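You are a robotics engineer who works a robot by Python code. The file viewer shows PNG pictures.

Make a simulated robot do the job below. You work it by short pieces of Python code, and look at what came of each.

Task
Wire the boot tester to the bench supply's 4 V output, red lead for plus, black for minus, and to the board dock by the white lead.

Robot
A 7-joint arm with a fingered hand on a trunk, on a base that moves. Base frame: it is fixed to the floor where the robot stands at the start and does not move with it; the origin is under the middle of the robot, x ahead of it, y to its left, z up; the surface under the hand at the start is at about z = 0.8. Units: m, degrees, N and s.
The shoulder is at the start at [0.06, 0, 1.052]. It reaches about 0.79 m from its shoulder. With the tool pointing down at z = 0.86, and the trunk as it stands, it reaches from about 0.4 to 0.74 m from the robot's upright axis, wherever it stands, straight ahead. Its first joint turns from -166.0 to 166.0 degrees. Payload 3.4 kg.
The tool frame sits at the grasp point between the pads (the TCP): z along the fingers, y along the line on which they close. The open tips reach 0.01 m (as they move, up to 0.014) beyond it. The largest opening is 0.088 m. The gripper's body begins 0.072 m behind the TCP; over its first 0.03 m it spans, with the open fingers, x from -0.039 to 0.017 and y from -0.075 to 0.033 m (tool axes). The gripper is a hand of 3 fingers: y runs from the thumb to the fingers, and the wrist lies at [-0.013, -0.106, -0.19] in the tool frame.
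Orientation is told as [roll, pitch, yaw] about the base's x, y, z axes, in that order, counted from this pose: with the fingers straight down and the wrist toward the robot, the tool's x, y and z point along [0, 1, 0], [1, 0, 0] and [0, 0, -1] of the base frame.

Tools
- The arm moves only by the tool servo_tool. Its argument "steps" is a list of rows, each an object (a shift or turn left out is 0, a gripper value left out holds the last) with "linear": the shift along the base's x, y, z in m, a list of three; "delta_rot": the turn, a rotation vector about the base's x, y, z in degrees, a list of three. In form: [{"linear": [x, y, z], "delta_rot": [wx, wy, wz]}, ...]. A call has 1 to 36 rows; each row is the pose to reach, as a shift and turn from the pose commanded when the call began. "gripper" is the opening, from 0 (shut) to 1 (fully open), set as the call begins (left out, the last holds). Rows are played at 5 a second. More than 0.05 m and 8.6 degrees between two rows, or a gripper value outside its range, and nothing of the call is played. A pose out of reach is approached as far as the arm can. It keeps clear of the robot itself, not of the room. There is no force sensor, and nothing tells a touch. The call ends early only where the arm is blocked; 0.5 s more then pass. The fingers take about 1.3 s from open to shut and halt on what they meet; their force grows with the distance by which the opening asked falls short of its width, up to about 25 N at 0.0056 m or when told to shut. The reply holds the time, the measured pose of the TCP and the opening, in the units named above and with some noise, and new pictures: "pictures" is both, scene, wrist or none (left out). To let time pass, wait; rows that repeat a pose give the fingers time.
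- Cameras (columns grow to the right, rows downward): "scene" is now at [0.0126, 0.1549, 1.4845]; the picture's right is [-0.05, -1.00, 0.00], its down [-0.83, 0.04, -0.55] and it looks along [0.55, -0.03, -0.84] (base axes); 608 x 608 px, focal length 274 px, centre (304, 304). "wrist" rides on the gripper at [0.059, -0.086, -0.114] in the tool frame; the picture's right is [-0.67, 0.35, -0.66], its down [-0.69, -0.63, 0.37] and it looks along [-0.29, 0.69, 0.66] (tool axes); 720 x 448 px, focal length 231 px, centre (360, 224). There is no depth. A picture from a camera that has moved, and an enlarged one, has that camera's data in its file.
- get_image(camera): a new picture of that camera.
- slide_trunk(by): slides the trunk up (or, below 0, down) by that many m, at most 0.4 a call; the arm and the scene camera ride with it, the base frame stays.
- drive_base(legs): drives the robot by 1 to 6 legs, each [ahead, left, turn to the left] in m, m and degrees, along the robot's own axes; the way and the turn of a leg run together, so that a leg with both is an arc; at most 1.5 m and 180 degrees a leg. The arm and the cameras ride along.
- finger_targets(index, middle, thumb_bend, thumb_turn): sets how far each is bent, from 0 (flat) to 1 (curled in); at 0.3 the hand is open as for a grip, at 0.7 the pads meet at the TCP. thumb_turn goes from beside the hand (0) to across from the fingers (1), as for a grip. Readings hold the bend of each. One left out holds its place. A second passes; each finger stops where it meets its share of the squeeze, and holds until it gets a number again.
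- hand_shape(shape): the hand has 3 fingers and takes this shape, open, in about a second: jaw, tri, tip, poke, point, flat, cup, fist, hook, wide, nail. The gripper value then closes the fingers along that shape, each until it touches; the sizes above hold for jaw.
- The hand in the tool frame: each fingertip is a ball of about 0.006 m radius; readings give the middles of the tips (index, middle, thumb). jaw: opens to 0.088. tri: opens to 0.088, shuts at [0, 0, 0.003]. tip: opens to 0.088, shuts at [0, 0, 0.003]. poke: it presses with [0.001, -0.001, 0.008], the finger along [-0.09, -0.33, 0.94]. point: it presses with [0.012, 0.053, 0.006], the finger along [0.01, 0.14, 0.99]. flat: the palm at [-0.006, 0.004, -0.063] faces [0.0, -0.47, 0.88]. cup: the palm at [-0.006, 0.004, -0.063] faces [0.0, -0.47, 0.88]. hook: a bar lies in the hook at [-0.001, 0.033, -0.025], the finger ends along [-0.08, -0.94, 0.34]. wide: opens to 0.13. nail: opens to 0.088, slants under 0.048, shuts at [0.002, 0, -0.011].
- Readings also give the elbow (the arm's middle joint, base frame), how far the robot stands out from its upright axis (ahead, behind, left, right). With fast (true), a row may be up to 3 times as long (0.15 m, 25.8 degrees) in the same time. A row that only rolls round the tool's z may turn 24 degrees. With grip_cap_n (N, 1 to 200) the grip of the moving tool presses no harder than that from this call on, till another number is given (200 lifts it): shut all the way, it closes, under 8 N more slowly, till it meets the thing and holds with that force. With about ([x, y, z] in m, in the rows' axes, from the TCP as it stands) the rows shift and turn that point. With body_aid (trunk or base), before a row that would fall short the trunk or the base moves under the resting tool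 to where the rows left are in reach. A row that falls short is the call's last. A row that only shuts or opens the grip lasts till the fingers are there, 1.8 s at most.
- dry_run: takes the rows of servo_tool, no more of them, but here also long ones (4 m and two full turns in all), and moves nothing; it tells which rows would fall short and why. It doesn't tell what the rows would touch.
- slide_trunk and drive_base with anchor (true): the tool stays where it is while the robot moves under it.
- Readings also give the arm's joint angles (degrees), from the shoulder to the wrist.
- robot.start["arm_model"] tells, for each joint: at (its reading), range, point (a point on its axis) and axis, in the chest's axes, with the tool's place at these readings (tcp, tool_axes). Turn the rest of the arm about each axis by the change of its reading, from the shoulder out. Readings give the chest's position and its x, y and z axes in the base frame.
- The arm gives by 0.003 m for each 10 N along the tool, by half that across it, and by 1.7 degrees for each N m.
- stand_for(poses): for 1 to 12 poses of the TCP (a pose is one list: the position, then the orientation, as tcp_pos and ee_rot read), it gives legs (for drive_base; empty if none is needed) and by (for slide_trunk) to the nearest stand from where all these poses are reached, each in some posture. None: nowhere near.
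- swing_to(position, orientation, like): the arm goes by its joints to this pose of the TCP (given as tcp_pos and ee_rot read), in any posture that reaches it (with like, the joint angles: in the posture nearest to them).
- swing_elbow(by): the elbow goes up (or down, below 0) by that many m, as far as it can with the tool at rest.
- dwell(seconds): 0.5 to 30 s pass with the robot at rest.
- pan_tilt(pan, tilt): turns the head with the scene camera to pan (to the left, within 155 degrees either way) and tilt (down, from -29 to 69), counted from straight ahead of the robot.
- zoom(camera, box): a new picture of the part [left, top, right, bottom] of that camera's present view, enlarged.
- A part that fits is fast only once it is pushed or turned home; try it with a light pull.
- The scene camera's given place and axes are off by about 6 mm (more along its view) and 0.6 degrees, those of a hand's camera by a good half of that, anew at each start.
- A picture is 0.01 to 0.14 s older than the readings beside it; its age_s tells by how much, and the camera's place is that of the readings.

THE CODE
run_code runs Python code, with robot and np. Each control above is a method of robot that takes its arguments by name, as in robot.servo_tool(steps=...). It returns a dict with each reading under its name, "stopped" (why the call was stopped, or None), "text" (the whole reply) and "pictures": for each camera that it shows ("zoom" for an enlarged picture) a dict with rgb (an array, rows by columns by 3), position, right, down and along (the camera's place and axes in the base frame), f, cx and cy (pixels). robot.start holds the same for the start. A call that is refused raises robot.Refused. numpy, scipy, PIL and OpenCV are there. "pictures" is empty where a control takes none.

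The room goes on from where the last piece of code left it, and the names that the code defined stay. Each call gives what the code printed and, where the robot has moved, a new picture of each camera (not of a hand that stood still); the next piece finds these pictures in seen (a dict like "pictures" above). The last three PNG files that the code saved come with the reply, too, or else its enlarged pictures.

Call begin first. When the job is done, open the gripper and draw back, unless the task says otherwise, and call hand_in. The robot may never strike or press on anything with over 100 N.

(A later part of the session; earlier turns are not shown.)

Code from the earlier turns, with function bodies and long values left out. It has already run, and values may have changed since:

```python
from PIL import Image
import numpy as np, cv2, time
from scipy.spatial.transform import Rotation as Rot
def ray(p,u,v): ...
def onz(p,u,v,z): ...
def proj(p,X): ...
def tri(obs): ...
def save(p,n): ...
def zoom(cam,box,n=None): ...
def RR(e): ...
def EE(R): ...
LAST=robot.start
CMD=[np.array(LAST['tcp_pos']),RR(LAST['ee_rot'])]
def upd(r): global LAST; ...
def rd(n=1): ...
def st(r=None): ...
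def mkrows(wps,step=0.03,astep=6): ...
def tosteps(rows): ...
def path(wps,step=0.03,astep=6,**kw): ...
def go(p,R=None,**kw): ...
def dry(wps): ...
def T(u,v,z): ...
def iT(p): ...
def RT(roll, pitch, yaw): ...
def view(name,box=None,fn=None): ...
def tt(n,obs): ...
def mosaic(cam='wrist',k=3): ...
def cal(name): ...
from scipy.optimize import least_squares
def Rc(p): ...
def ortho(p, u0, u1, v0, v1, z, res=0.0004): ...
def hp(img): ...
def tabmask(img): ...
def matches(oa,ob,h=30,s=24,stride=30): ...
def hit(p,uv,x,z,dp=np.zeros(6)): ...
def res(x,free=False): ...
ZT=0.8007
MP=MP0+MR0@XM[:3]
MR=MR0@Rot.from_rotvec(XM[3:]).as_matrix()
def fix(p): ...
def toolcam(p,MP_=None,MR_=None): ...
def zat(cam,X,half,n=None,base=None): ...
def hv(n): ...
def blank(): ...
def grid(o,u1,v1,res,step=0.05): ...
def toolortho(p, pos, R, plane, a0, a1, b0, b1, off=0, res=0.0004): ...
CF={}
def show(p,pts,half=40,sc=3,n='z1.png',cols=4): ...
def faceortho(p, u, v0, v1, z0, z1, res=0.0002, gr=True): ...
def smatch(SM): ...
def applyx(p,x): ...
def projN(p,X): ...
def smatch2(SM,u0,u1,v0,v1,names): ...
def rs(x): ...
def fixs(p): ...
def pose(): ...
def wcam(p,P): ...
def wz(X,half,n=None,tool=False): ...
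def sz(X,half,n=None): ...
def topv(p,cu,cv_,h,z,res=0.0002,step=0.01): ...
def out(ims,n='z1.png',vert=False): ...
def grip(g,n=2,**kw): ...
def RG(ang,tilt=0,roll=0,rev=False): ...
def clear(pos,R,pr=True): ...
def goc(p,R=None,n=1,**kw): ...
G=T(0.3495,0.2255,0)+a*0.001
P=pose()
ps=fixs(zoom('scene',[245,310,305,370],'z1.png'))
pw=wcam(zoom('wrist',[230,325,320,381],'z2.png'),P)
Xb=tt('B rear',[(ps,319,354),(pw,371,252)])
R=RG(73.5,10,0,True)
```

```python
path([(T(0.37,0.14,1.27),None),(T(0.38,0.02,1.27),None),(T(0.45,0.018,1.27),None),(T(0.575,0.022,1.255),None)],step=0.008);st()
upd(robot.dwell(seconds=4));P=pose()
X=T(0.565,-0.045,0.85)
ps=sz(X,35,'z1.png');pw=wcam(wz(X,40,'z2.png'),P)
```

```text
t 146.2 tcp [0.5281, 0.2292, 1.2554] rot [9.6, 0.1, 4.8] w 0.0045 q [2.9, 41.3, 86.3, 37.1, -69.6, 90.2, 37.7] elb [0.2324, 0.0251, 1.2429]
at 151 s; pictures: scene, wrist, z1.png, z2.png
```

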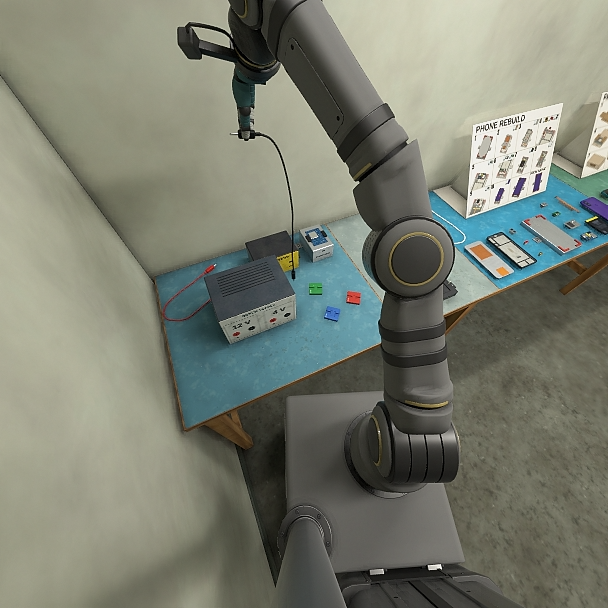

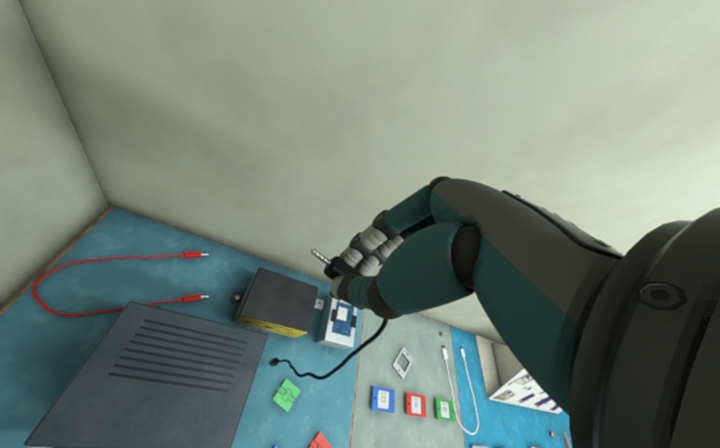

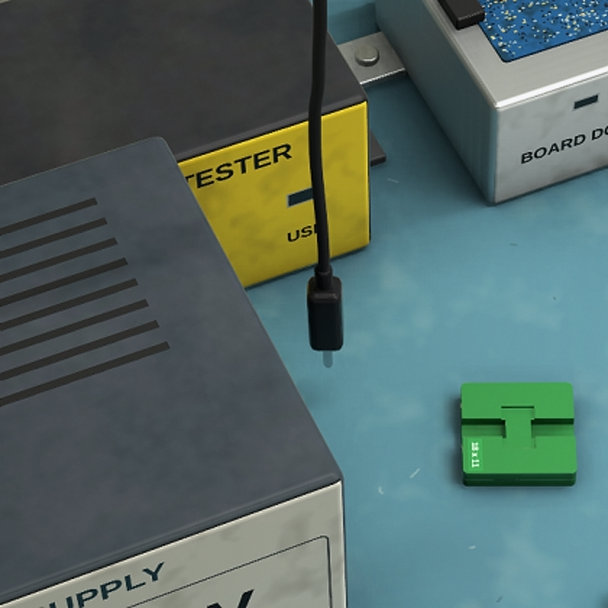

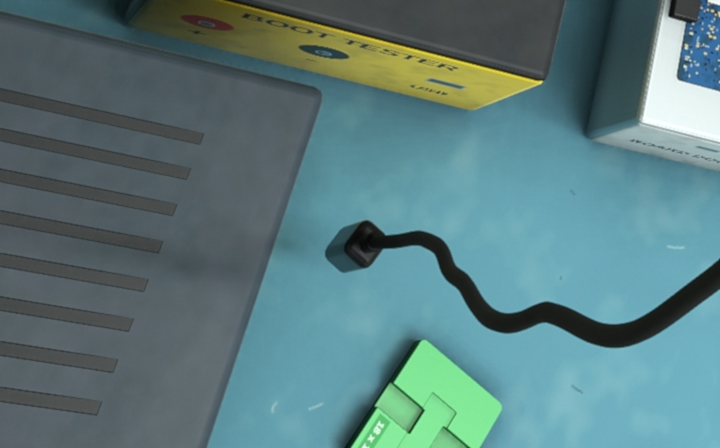

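```python
Xb=tt('B rear',[(ps,324,284),(pw,366,243)])
path([(T(0.585,0.024,1.232),None),(T(0.545,0.022,1.222),None),(T(0.50,0.022,1.185),None),(T(0.47,0.02,1.15),None)],step=0.006);st()
P=pose()
X=T(0.55,-0.045,0.81)
ps=sz(X,35,'z1.png');pw=wcam(wz(X,40,'z2.png'),P)
```

```text
B rear [ 0.5587 -0.0492  0.8636] [0.0004, 0.0004]
t 157.5 tcp [0.4313, 0.1889, 1.1494] rot [9.6, 0.0, 4.8] w 0.0045 q [57.3, 43.2, 119.4, 102.0, -64.5, 73.3, 62.9] elb [0.1755, -0.1218, 1.254]
at 158 s; pictures: scene, wrist, z1.png, z2.png
```

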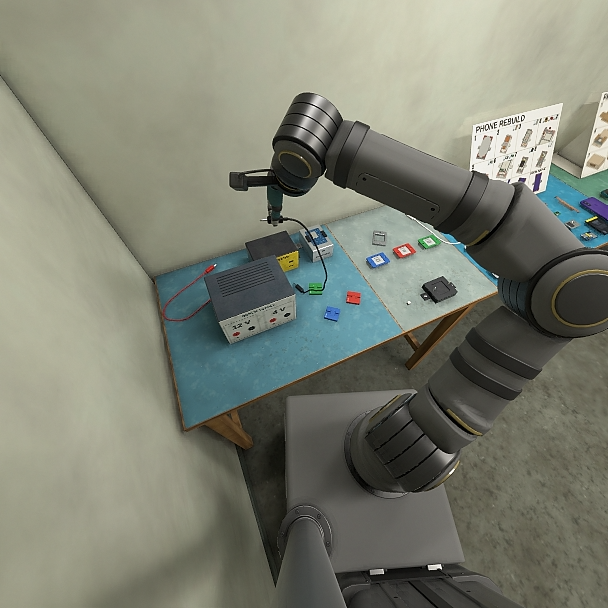

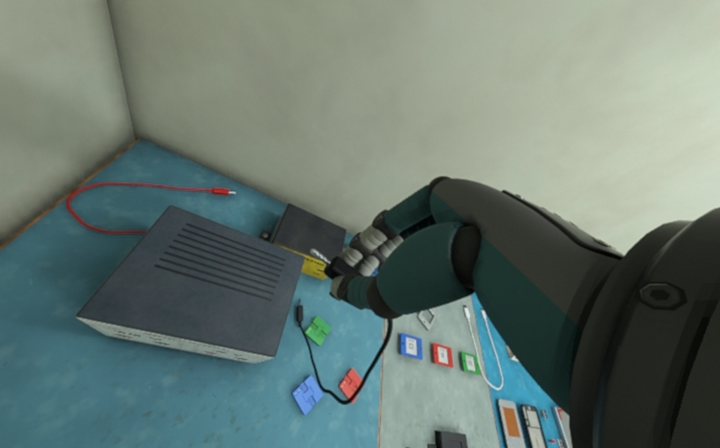

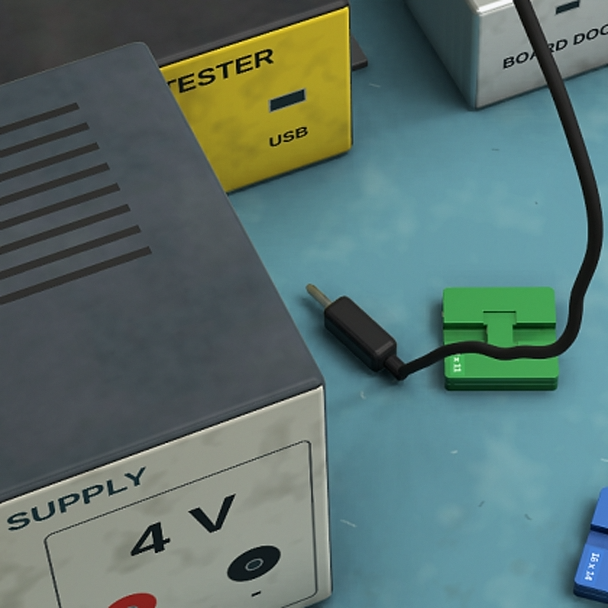

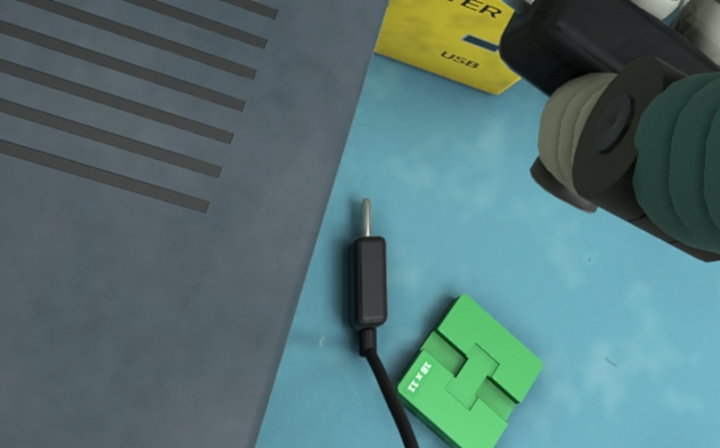

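```python
path([(T(0.43,0.025,1.135),RG(45,10,0,True)),(T(0.39,0.03,1.09),RG(15,10,0,True))],step=0.008,astep=3);st()
P=pose()
ps=sz(T(0.45,-0.03,0.85),70,'z1.png')
```

```text
t 162.7 tcp [0.3541, 0.1707, 1.0915] rot [10.2, -0.1, -53.6] w 0.0043 q [66.8, 18.8, 126.3, 113.3, -52.1, 89.8, 125.2] elb [0.1121, -0.0514, 1.3036]
at 163 s; pictures: scene, wrist, z1.png
```

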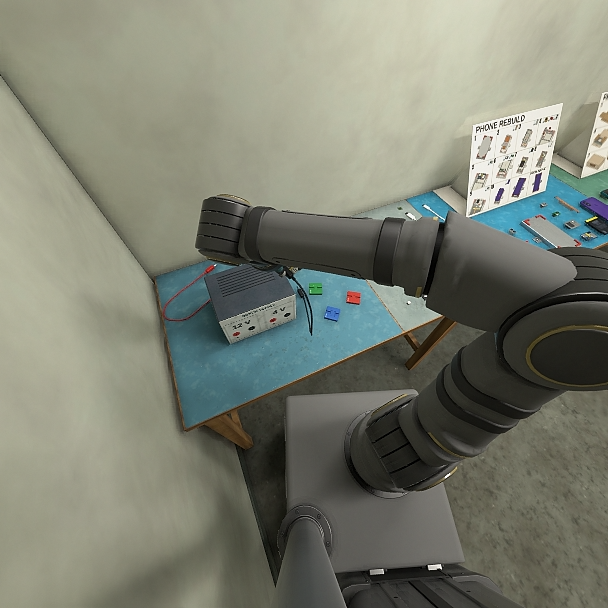

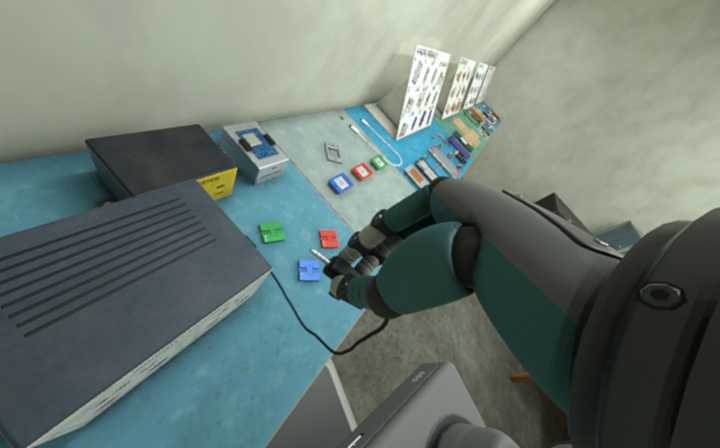

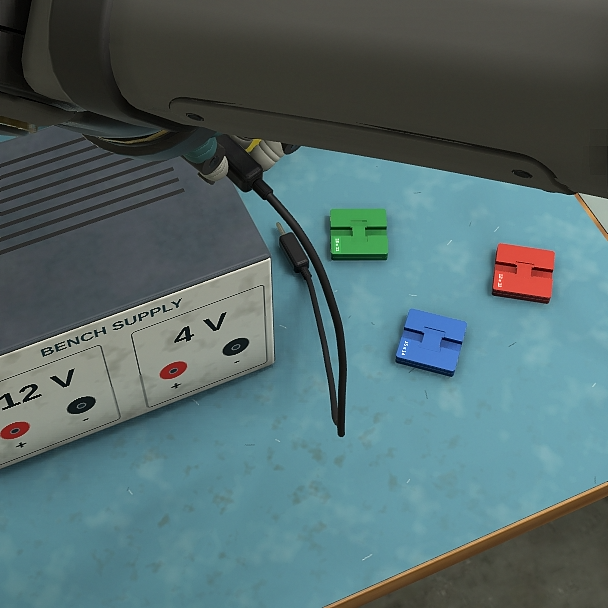

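```python
R=RG(0,10,0,True)
path([(T(0.375,0.05,1.0),R),(T(0.365,0.06,0.92),R)],step=0.008,astep=3);st()
path([(T(0.365,0.04,0.87),R),(T(0.365,0.02,0.847),R)],step=0.008,astep=3);st()
P=pose()
pw=wcam(wz([0.03,0,0.0],70,'z1.png',tool=True),P)
ps=sz(T(0.40,0.02,0.845),35,'z2.png')
```

```text
t 168.6 tcp [0.3181, 0.1883, 0.9199] rot [9.7, -0.1, -68.6] w 0.0051 q [69.3, -18.6, 121.7, 124.8, -23.4, 60.2, 138.3] elb [0.0489, 0.1028, 1.2962]
t 171.3 tcp [0.3332, 0.1502, 0.8479] rot [9.7, 0.0, -68.6] w 0.0043 q [79.6, -30.9, 127.0, 130.9, -18.5, 41.8, 136.3] elb [0.0607, 0.1551, 1.265]
at 172 s; pictures: scene, wrist, z1.png, z2.png
```

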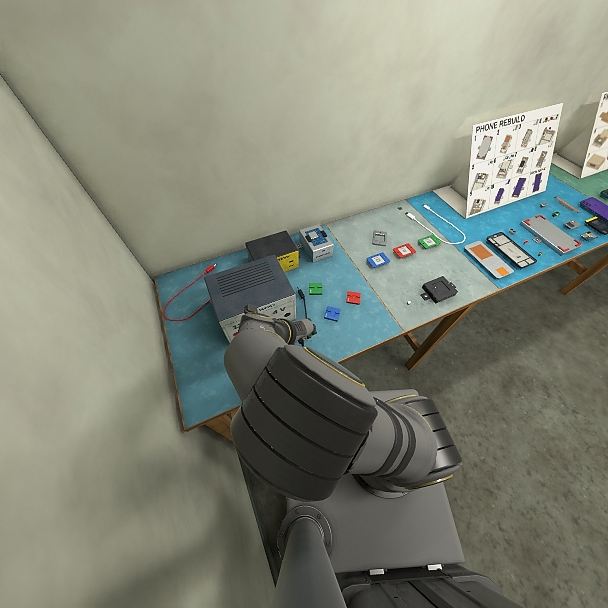

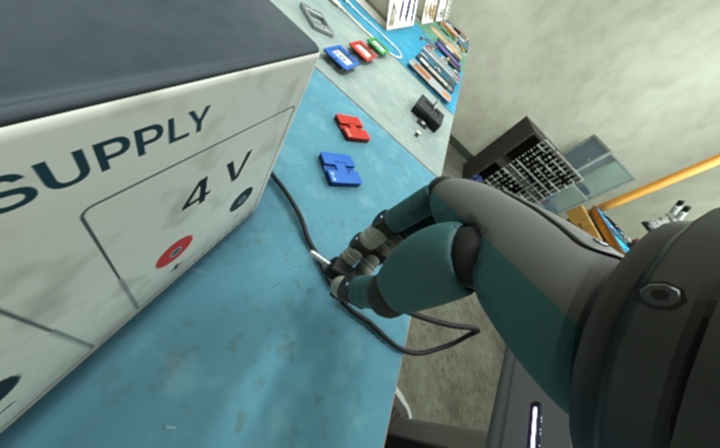

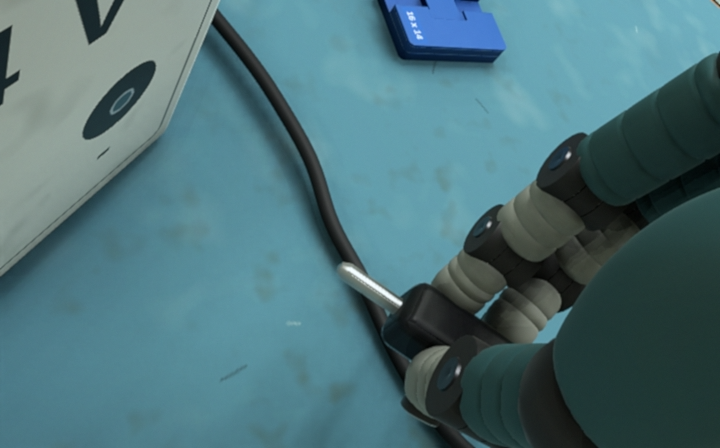

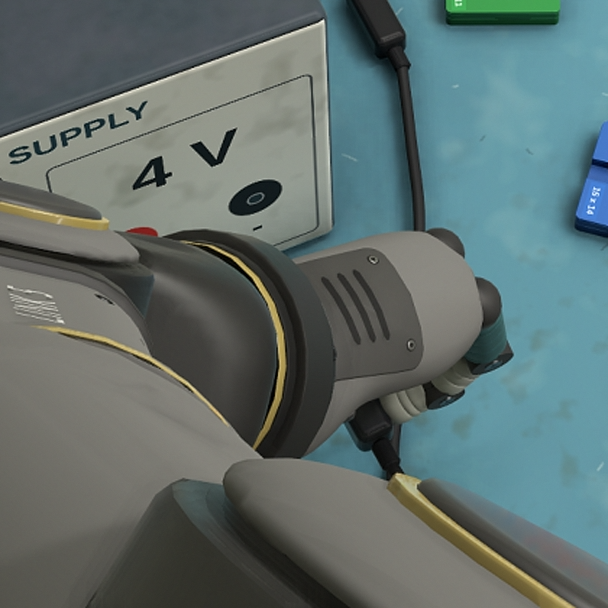

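```python
SK=tt('sock',[(pw,122,101),(ps,256,198)])
pp=wz([0.018,0,0.004],22,tool=True);im=pp['rgb'].copy()
def pgrid(im,step=50):
    g=im.copy()
    for x in range(0,im.shape[1],step): cv2.line(g,(x,0),(x,im.shape[0]),(255,255,0),1);cv2.putText(g,str(x),(x+2,12),0,0.4,(255,0,255),1)
    for y in range(0,im.shape[0],step): cv2.line(g,(0,y),(im.shape[1],y),(255,255,0),1);cv2.putText(g,str(y),(2,y-2),0,0.4,(255,0,255),1)
    return cv2.addWeighted(im,0.75,g,0.25,0)
def gam(im,g=0.6): return (255*(im/255.)**g).astype(np.uint8)
Image.fromarray(pgrid(gam(im))).save('z1.png')
pk=wcam(wz(SK,25),P);sk=sz(SK,12)
out([faceortho(pk,iT(SK)[0],0.005,0.035,0.828,0.858,0.00006),faceortho(sk,iT(SK)[0],0.005,0.035,0.828,0.858,0.00006),faceortho(CF['c8'],iT(SK)[0],0.005,0.035,0.828,0.858,0.00006)],'z2.png')
```

```text
sock [0.442  0.0192 0.8407] [0.0004, 0.0004]
at 172 s; pictures: z1.png, z2.png
```

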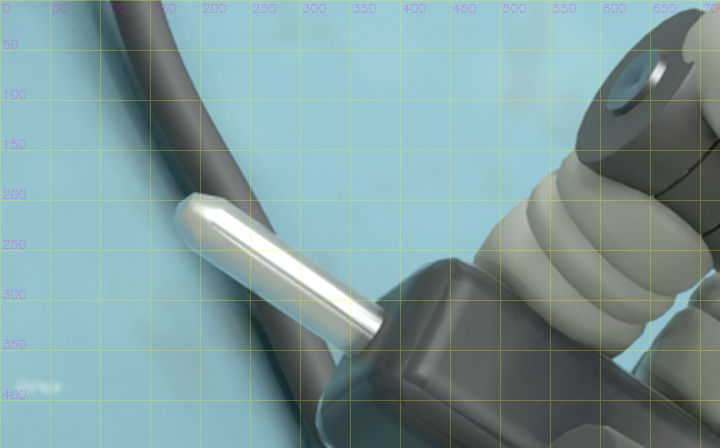

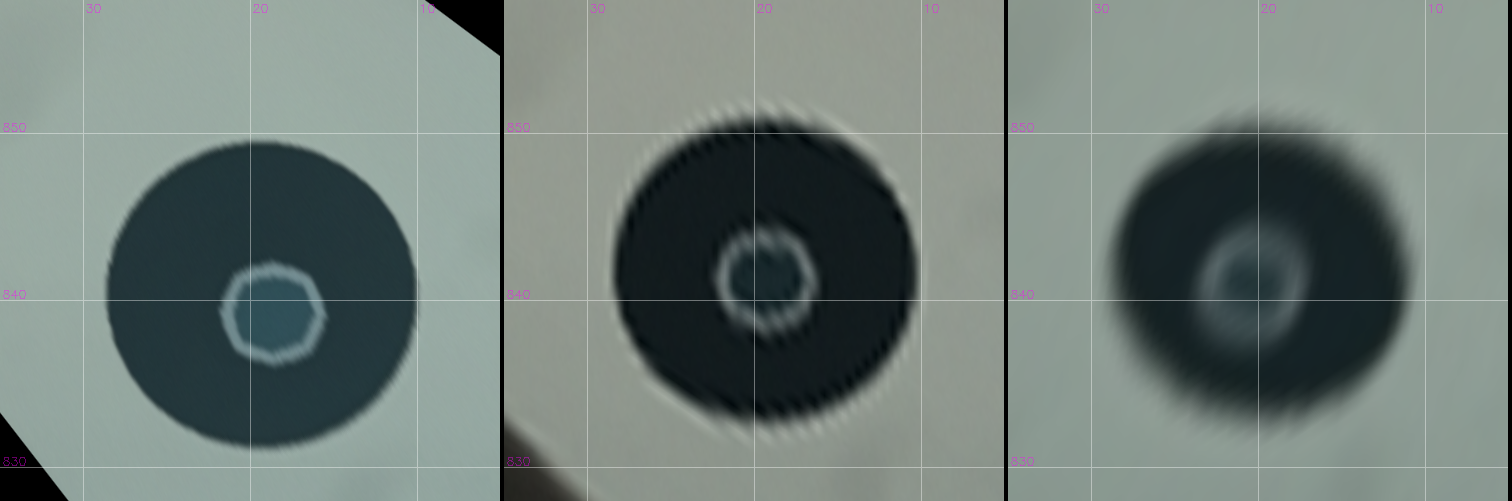

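```python
def plugpts(kind='ban'):
    """line segments in plug frame: x along the tip direction, origin at body front; y left; z up"""
    Lb,w,h,Lp,pw_,ph=PD[kind];S=[]
    def ring(x,w,h,r):
        pts=[]
        for cy,cz,a0 in ((1,1,0),(-1,1,90),(-1,-1,180),(1,-1,270)):
            for a in np.radians(np.linspace(a0,a0+90,4)): pts.append([x,cy*(w/2-r)+r*np.cos(a),cz*(h/2-r)+r*np.sin(a)])
        return np.array(pts)
    def prism(x0,x1,w,h,r):
        a,b=ring(x0,w,h,r),ring(x1,w,h,r)
        for i in range(16):
            S.append((a[i],a[(i+1)%16]));S.append((b[i],b[(i+1)%16]))
        for i in range(0,16,4): S.append(((a[i+1]+a[i+2])/2,(b[i+1]+b[i+2])/2))
    prism(-Lb,0,w,h,0.002);prism(0,Lp,pw_,ph,min(pw_,ph)/2*(0.999 if kind!='A' else 0.1))
    S.append((np.array([-Lb-0.009,0,0]),np.array([Lp,0,0])))
    return np.array(S)
PD={'ban':(0.028,0.012,0.012,0.0145,0.004,0.004)}
def overlay(p,o,Rp,kind='ban',g=0.7,col=(255,0,0),im=None):
    im=gam(p['rgb'],g) if im is None else im
    im=np.ascontiguousarray(im);S=plugpts(kind);uv=projN(p,S.reshape(-1,3)@Rp.T+o).reshape(-1,2,2)-0.5
    for a,b in uv: cv2.line(im,tuple(int(x) for x in np.round(a*16)),tuple(int(x) for x in np.round(b*16)),col,1,cv2.LINE_AA,4)
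    return im
def frame(ax,up):
    x=ax/np.linalg.norm(ax);y=np.cross(up,x);y/=np.linalg.norm(y);return np.array([x,y,np.cross(x,y)]).T
Rg=RG(73.5,10,0,True);Pg=G+[0,0,0.8113]
nT=Rg.T@np.array([0,0,1.]);d0=(ZT+0.006-Pg[2])
def onplane(p,u,v,n,d):
    o,r=ray(p,u,v);return o+r*(d-o@n)/(r@n)
tp=toolcam(pp);tip=onplane(tp,185,209,nT,d0);bas=onplane(tp,364,334,nT,d0);print(tip,bas,np.linalg.norm(tip-bas))
Rp=frame(tip-bas,nT);print(Rp)
big=wz([0.005,0,0.004],40,tool=True)
sp=sz(P[0],18)
out([overlay(toolcam(big),bas,Rp),overlay(sp,P[0]+P[1]@bas,P[1]@Rp)])
```

```text
[ 0.0261 -0.0037  0.0093] [ 0.0131 -0.0035  0.007 ] 0.013164854416282904
[[ 0.9847 -0.0167  0.1736]
 [-0.017  -0.9999  0.    ]
 [ 0.1736 -0.0029 -0.9848]]
at 172 s; pictures: z1.png
```

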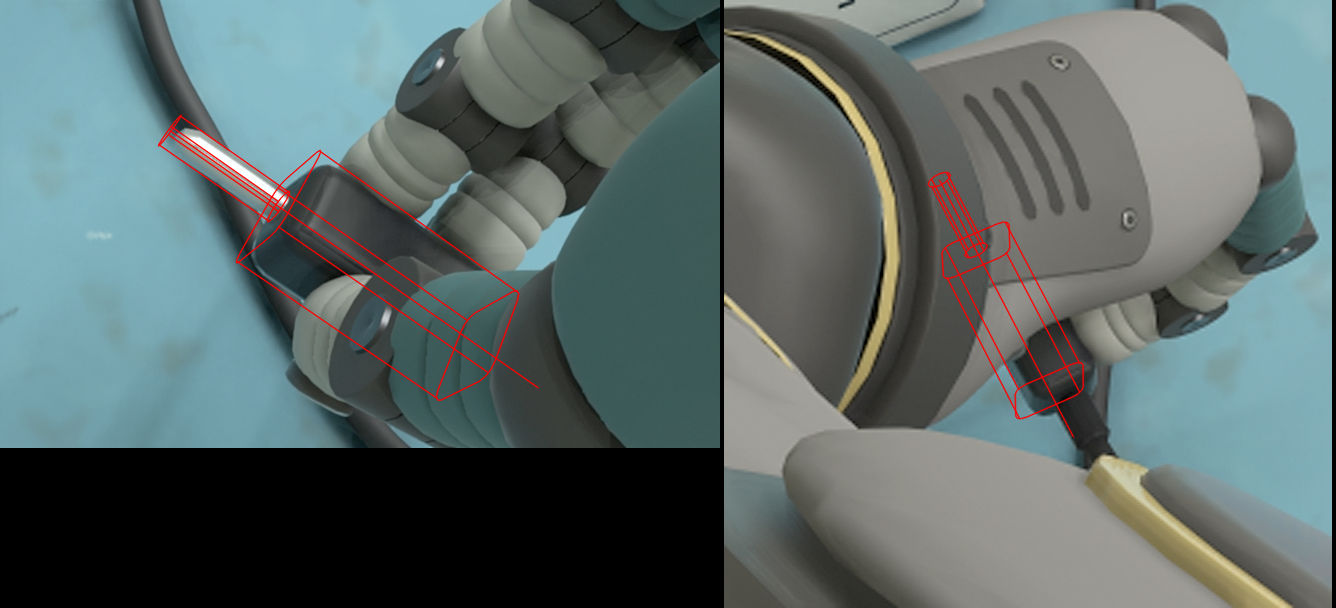

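```python
sp2=sz(P[0]+P[1]@np.array([-0.018,0,0]),9)
Image.fromarray(pgrid(gam(sp2['rgb'],0.5))).save('z1.png')
big=wz([0.012,0,0.004],28,tool=True)
Image.fromarray(pgrid(gam(big['rgb'],0.5))).save('z2.png')
print(LAST['fingertips'])
```

```text
[[0.0054, 0.0083, 0.0037], [-0.0089, 0.0091, 0.0034], [0.0001, -0.0111, 0.0033]]
at 172 s; pictures: z1.png, z2.png
```

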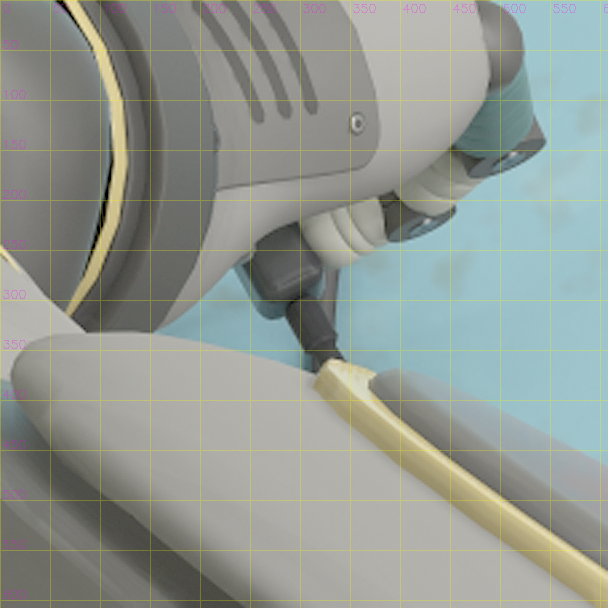

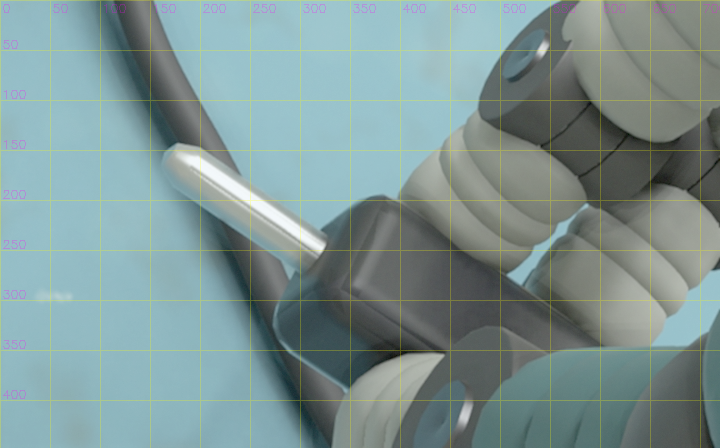

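```python
OBS=[(sp2,P)]
R=RG(0,10,50,True)
print(dry([(T(0.36,0.02,0.90),RG(0,10,0,True)),(T(0.36,0.02,0.92),R)]))
clear(T(0.36,0.02,0.92),R)
path([(T(0.36,0.02,0.90),RG(0,10,0,True)),(T(0.36,0.02,0.92),R)],step=0.01,astep=4);st()
P=pose();sp3=sz(P[0],16);OBS.append((sp3,P))
out([pgrid(gam(sp3['rgb'],0.6)),overlay(sp3,P[0]+P[1]@bas,P[1]@Rp)])
```

```text
every row is in reach
fingertips at the last pose, as now bent (base frame): [[0.335, 0.149, 0.912], [0.322, 0.144, 0.91], [0.326, 0.158, 0.927]]
{}
t 176.1 tcp [0.3296, 0.1493, 0.9189] rot [10.1, 49.8, -68.2] w 0.0051 q [78.3, 33.2, 100.3, 138.6, -30.5, 43.2, 118.5] elb [0.1188, -0.1269, 1.2726]
at 177 s; pictures: scene, wrist, z1.png
```

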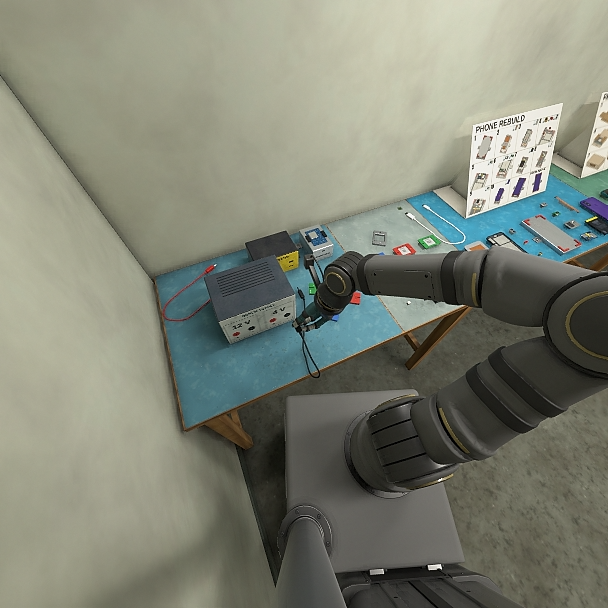

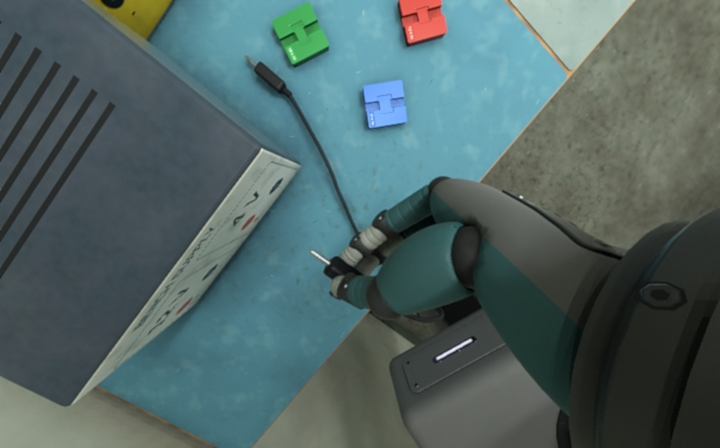

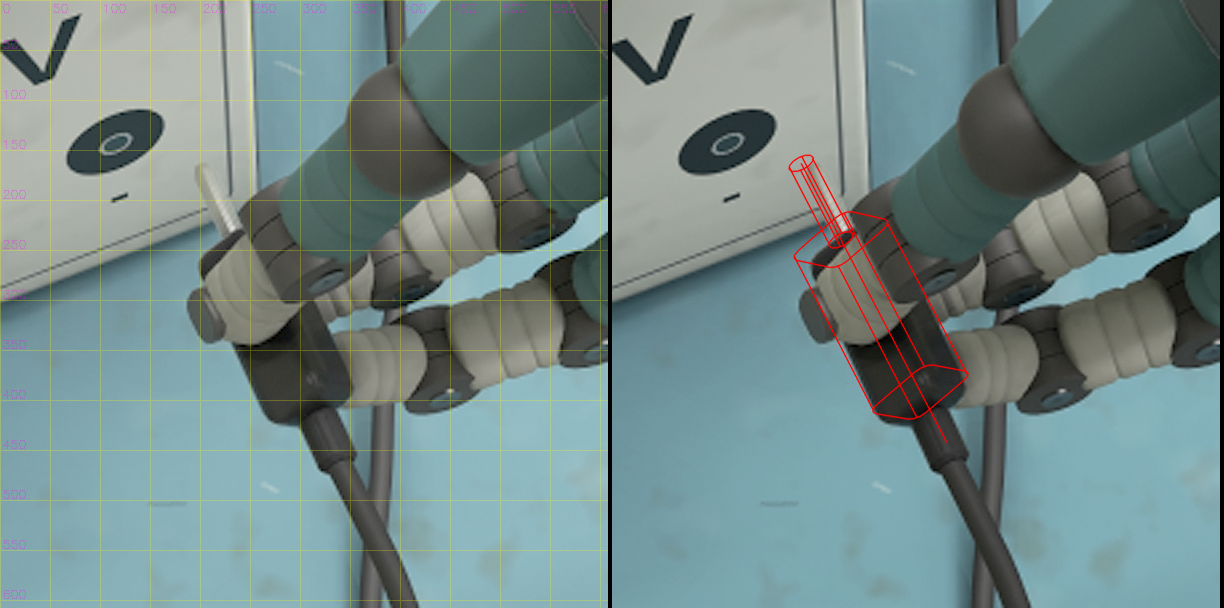

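```python
MAPB=(0.26,0.78,-0.45,0.36)
REF=[]
def addref(q):
    o=ortho(q,*MAPB,ZT,0.0005)
    # keep only well-resolved parts
    gx=np.hypot(np.gradient(o[1],axis=0),np.gradient(o[2],axis=0));gy=np.hypot(np.gradient(o[1],axis=1),np.gradient(o[2],axis=1))
    m=tabmask(o[0])&(np.minimum(gx,gy)>0.45)
    REF.append((hp(o[0]),m.astype(np.uint8)))
for n in ['c0','c1','c2','c5','c7','c8']: addref(CF[n])
def mapmatch(q,h=26,s=8,stride=26):
    o=ortho(q,*MAPB,ZT,0.0005);A_=hp(o[0])
    gx=np.hypot(np.gradient(o[1],axis=0),np.gradient(o[2],axis=0));gy=np.hypot(np.gradient(o[1],axis=1),np.gradient(o[2],axis=1))
    ma=(tabmask(gam(o[0],0.8))|tabmask(o[0]))&(np.minimum(gx,gy)>0.35);H,W=A_.shape;obs=[]
    for y in range(h+s+6,H-h-s-6,stride):
        for x in range(h+s+6,W-h-s-6,stride):
            if ma[y-h-5:y+h+5,x-h-5:x+h+5].min()==0: continue
            t=A_[y-h:y+h+1,x-h:x+h+1];ds=[]
            for B_,mb in REF:
                if mb[y-h-5:y+h+5,x-h-5:x+h+5].min()==0: continue
                c=cv2.matchTemplate(B_[y-h-s:y+h+s+1,x-h-s:x+h+s+1],t,cv2.TM_CCOEFF_NORMED);_,mx,_,(i,j)=cv2.minMaxLoc(c)
                if mx<0.7 or min(i,j)<1 or max(i,j)>=2*s: continue
                ds.append([i-s+0.5*(c[j,i-1]-c[j,i+1])/(c[j,i-1]-2*c[j,i]+c[j,i+1]),j-s+0.5*(c[j-1,i]-c[j+1,i])/(c[j-1,i]-2*c[j,i]+c[j+1,i])])
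            if ds:
                d=np.median(ds,0);obs.append(np.r_[T(MAPB[1]-(y+d[1])*0.0005,MAPB[3]-(x+d[0])*0.0005,ZT),o[1][y,x]+0.5,o[2][y,x]+0.5])
    return np.array(obs).reshape(-1,5)
def register(qs,sp=0.0007,sr=0.1,s=8,pr=True):
    """qs: pictures that share one camera pose (a guess); gives the pose correction"""
    obs=[mapmatch(q,s=s) for q in qs];n=sum(len(o) for o in obs)
    if n<5:
        print('register: too few',n);return np.zeros(6)
    def f(x):
        r=[]
        for q,o in zip(qs,obs):
            if len(o):
                d=np.linalg.norm(o[:,:3]-q['position'],axis=1)[:,None]
                r.append(((projN(applyx(q,x),o[:,:3])-o[:,3:])/q['f']*d/0.0002).ravel())
        return np.r_[np.concatenate(r),x[:3]/sp,np.degrees(x[3:])/sr]
    z=least_squares(f,np.zeros(6),loss='soft_l1',x_scale=0.001)
    if pr: print('register n',n,'dp mm',np.round(iT(Rc(qs[0])@z.x[:3])*1000,2),'dr',np.round(np.degrees(z.x[3:]),3),'res mm',round(float(np.median(np.abs(z.fun)))*0.2,3))
    return z.x
def wreg(P,boxes=([0,0,360,224],[0,224,360,448],[240,0,600,224],[240,224,600,448]),**kw):
    qs=[wcam(zoom('wrist',b),P) for b in boxes];x=register(qs,**kw);q=applyx(qs[0],x)
    R=Rc(q)@MR.T;return q['position']-R@MP,R
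def sreg(X,half=60,**kw):
    q=sz(X,half);x=register([q],sp=0.0005,sr=0.05,**kw)
    d=iT(onz(applyx(q,x),304,304,ZT)-onz(q,304,304,ZT));print(' scene shift mm',np.round(d*1000,2));return x
P2=wreg(P);print(iT(P2[0]-P[0]))
xs=sreg(T(0.42,-0.02,0.8))
q3=applyx(sp3,xs);print(proj(q3,T(0.4412,0.0196,0.8423)))
out([overlay(q3,P2[0]+P2[1]@bas,P2[1]@Rp)])
```

```text
register n 143 dp mm [-0.82 -0.46  0.45] dr [ 0.011 -0.033  0.004] res mm 0.059
[-0.0007 -0.0004  0.0004]
register n 102 dp mm [-0.07  0.04 -0.06] dr [0.008 0.003 0.006] res mm 0.033
 scene shift mm [-0.   -0.04  0.  ]
[115.3912 144.9022]
at 177 s; pictures: z1.png
```

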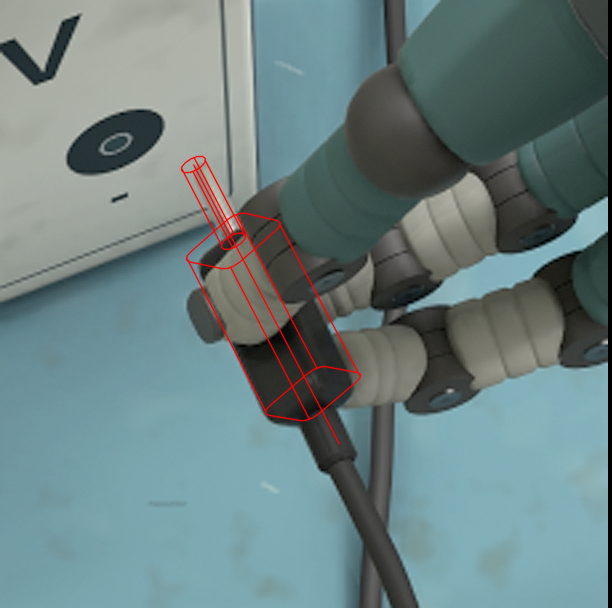

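```python
qa=applyx(sz(P2[0]+P2[1]@np.array([0.018,-0.003,0.008]),7),xs);qb=applyx(sz(P2[0]+P2[1]@np.array([-0.018,-0.003,0.002]),7),xs)
wp=wcam(wz([0.014,-0.003,0.006],20,tool=True),P2)
out([pgrid(gam(qa['rgb'],0.9)),pgrid(gam(qb['rgb'],0.5))],'z1.png')
Image.fromarray(pgrid(gam(wp['rgb'],0.7))).save('z2.png')
```

```text
at 177 s; pictures: z1.png, z2.png
```

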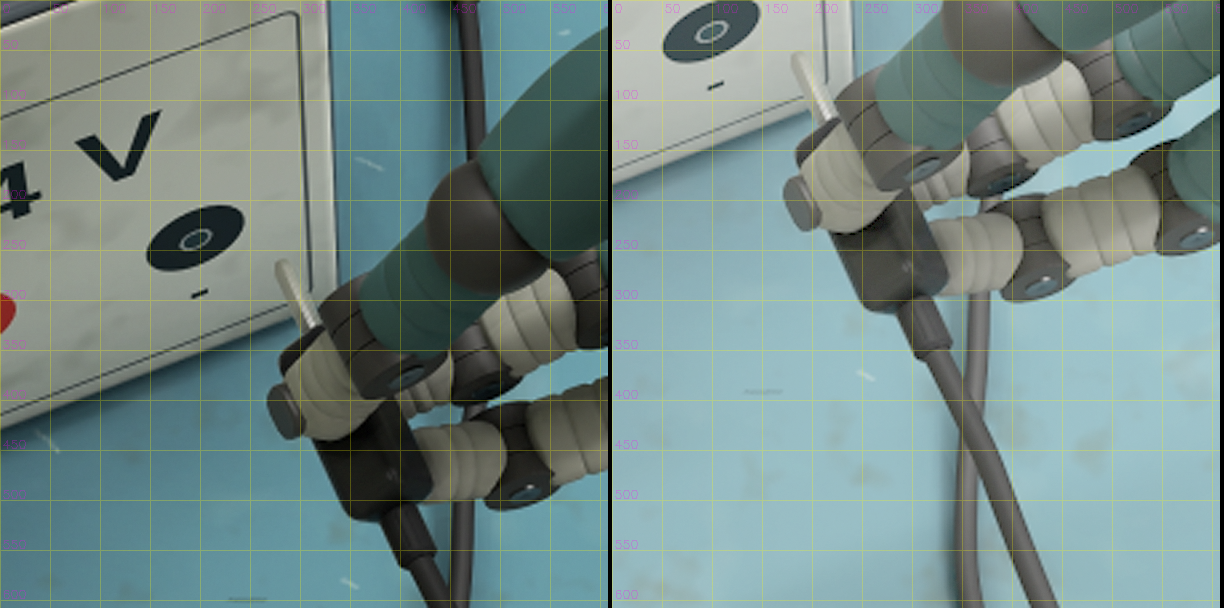

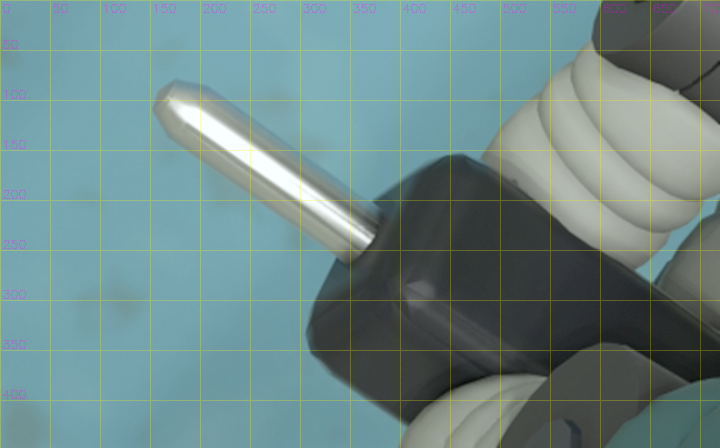

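```python
tipW,e=tri([(wp,164,94),(qa,280,263)]);tipT=P2[1].T@(tipW-P2[0]);print(tipT,e,'old',tip)
def lineplane(p,a,b):
    o,d1=ray(p,*a);_,d2=ray(p,*b);n=np.cross(d1,d2);n/=np.linalg.norm(n);return n,n@o
nw,dw=lineplane(wp,(164,94),(358,238))
rear=onplane(qb,321,354,nw,dw);rearT=P2[1].T@(rear-P2[0]);print(rearT,np.linalg.norm(rearT-tipT))
ax=(tipT-rearT)/np.linalg.norm(tipT-rearT);print(ax,Rp[:,0],np.degrees(np.arccos(ax@Rp[:,0])))
Rp2=frame(ax,nT);b2=tipT-ax*0.0135
PD['ban']=(0.028,0.012,0.012,0.0135,0.004,0.004)
out([overlay(wp,P2[0]+P2[1]@b2,P2[1]@Rp2),overlay(q3,P2[0]+P2[1]@b2,P2[1]@Rp2)],'z1.png')
out([overlay(sp2,OBS[0][1][0]+OBS[0][1][1]@b2,OBS[0][1][1]@Rp2)],'z2.png')
```

```text
[ 0.0266 -0.0034  0.0086] [0.0001, 0.0001] old [ 0.0261 -0.0037  0.0093]
[-0.0258 -0.0023  0.0024] 0.05277820386890767
[ 0.9928 -0.0209  0.1183] [ 0.9847 -0.017   0.1736] 3.2121632023232176
at 177 s; pictures: z1.png, z2.png
```

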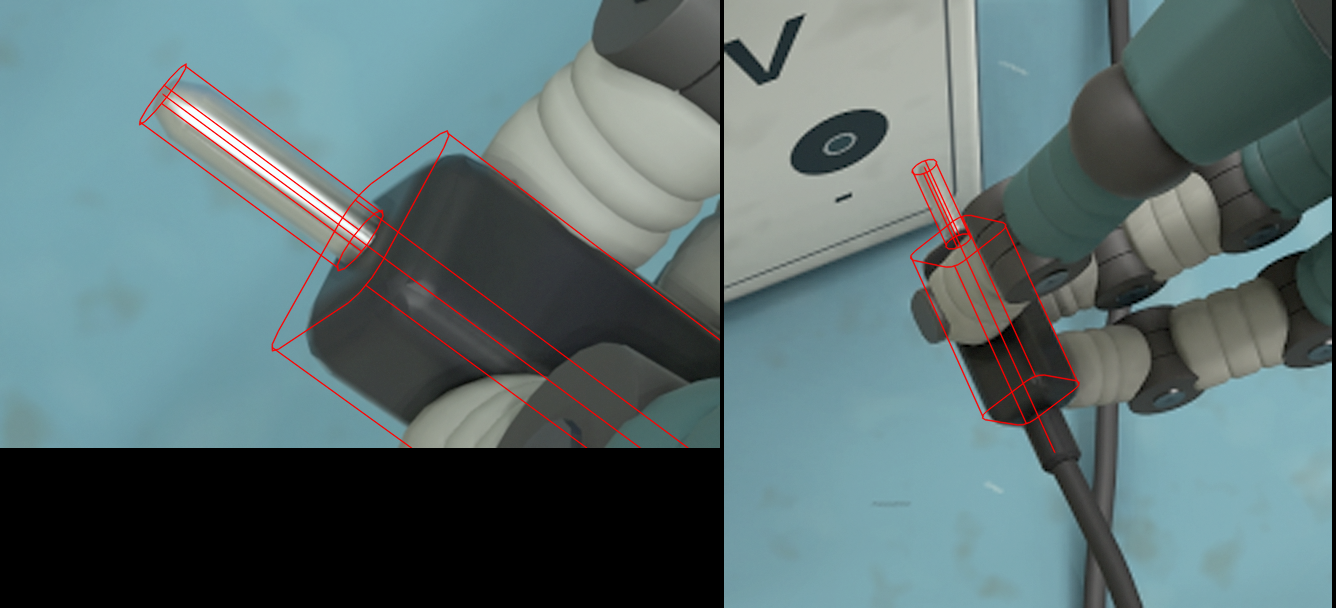

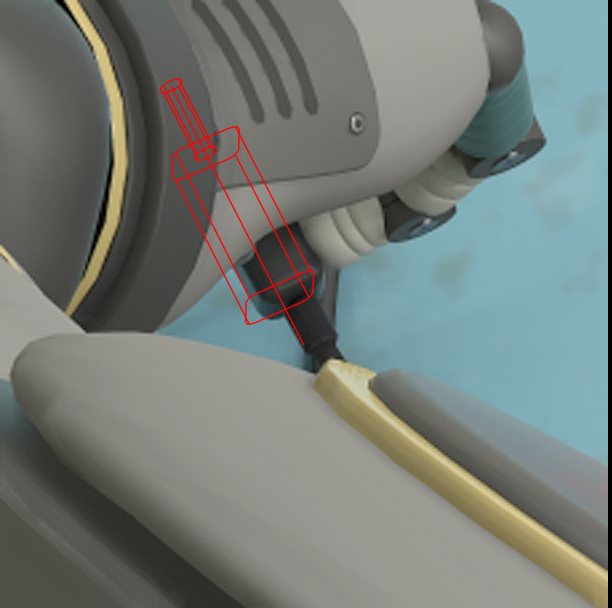

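```python
def align(R,ax,tgt):
    a=R@ax;c=np.cross(a,tgt);s=np.linalg.norm(c)
    return Rot.from_rotvec(c/max(s,1e-9)*np.arctan2(s,a@tgt)).as_matrix()@R
def aim(tipT,Xt,Rd,Pt,step=0.004):
    """move so the tip comes to Xt, from the true pose Pt"""
    dR=Rd@Pt[1].T;des=Xt-Rd@tipT
    return go(CMD[0]+des-Pt[0],dR@CMD[1],step=step,astep=3)
SKb=T(0.4412,0.0196,0.8424);UN=T(1,0,0)
Rd=align(P2[1],ax,UN);print(EE(Rd));clear(SKb+UN*0.0135-Rd@tipT,Rd)
aim(tipT,SKb-UN*0.03,Rd,P2,step=0.01);st()
P=pose();P2=wreg(P)
aim(tipT,SKb-UN*0.006,Rd,P2);P=pose();P2=wreg(P);print('tip-socket',iT(P2[0]+P2[1]@tipT-SKb))
wp=wcam(wz([0.022,-0.003,0.006],26,tool=True),P2);qa=applyx(sz(SKb-UN*0.01,16),xs)
def mark(im,p,X,col=(0,255,0),r=6):
    c=proj(p,X)-0.5;cv2.drawMarker(im,(int(round(c[0])),int(round(c[1]))),col,cv2.MARKER_CROSS,2*r,1);return im
out([mark(overlay(q,P2[0]+P2[1]@b2,P2[1]@Rp2),q,SKb) for q in (wp,qa)],'z1.png')
```

```text
[  5.3821  49.7719 -70.5504]
{'supply': (0.003, 'idx')}
t 178.7 tcp [0.3534, 0.152, 0.8428] rot [5.1, 50.0, -71.1] w 0.0054 q [49.0, 37.0, 67.0, 132.0, -37.9, 34.8, 118.9] elb [0.1946, -0.1068, 1.2509]
register n 77 dp mm [-0.39 -0.93  1.26] dr [ 0.136 -0.017  0.037] res mm 0.069
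register n 66 dp mm [-0.43 -1.11  0.1 ] dr [ 0.094  0.016 -0.017] res mm 0.055
tip-socket [-0.0056  0.0001 -0.0001]
at 182 s; pictures: scene, wrist, z1.png
```

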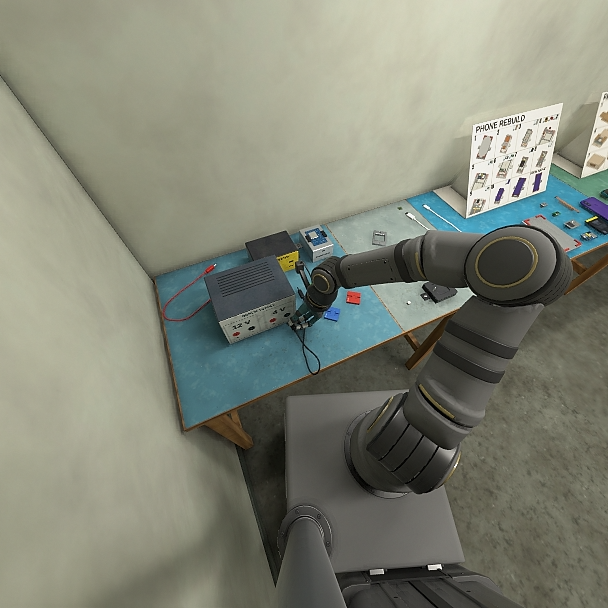

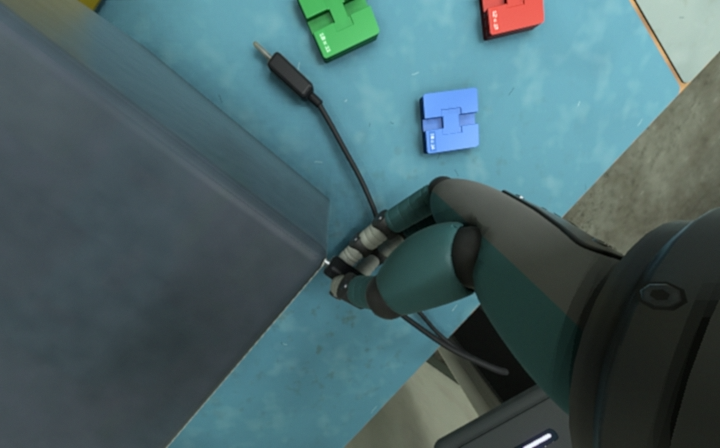

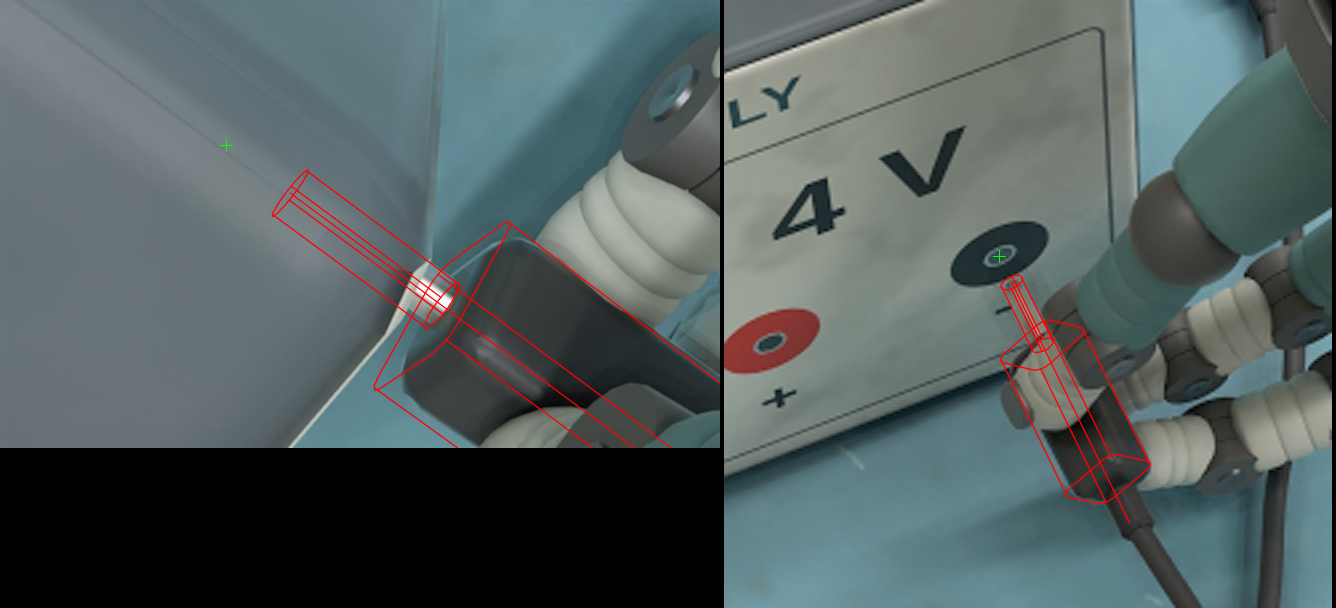

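```python
def crop(im,cx,cy,h): 
    cx,cy=int(cx),int(cy);return im[max(0,cy-h):cy+h,max(0,cx-h):cx+h]
def push(ds,SK,tipT,b2,Rp2,kind='ban',n='z1.png',step=0.001,UN=UN,wrist=True,ov=False):
    ims=[];ws=[]
    for d in ds:
        go(CMD[0]+UN*d,step=step);P=pose()
        print('adv',d,'tip-socket(read)',iT(P[0]+P[1]@tipT-SK),'cmd err',iT(P[0]-CMD[0]),LAST['gripper_width'],LAST['bend'])
        q=applyx(sz(SK-UN*0.012,16),xs);im=overlay(q,P[0]+P[1]@b2,P[1]@Rp2,kind) if ov else gam(q['rgb'],0.7)
        ims.append(mark(im,q,SK)[100:540,130:500])
        w=wz(b2-Rp2[:,0]*0.012,36,tool=True);ws.append(cv2.resize(overlay(toolcam(w),b2,Rp2,kind)[:,60:660],(370,276),interpolation=cv2.INTER_AREA))
    out([np.vstack([a,b]) for a,b in zip(ims,ws)],n);return P
P=push([0.005,0.003,0.003],SKb,tipT,b2,Rp2)
```

```text
adv 0.005 tip-socket(read) [-0.0006  0.0013 -0.0003] cmd err [ 0.0007 -0.0008 -0.0011] 0.0054 [0.67, 0.67, 0.67, 1.0]
adv 0.003 tip-socket(read) [ 0.003  -0.0002 -0.0003] cmd err [ 0.0012 -0.0022 -0.0011] 0.005 [0.67, 0.67, 0.67, 1.0]
adv 0.003 tip-socket(read) [0.0045 0.0013 0.0001] cmd err [-0.0002 -0.0007 -0.0006] 0.005 [0.67, 0.67, 0.68, 1.0]
at 186 s; pictures: scene, wrist, z1.png
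```

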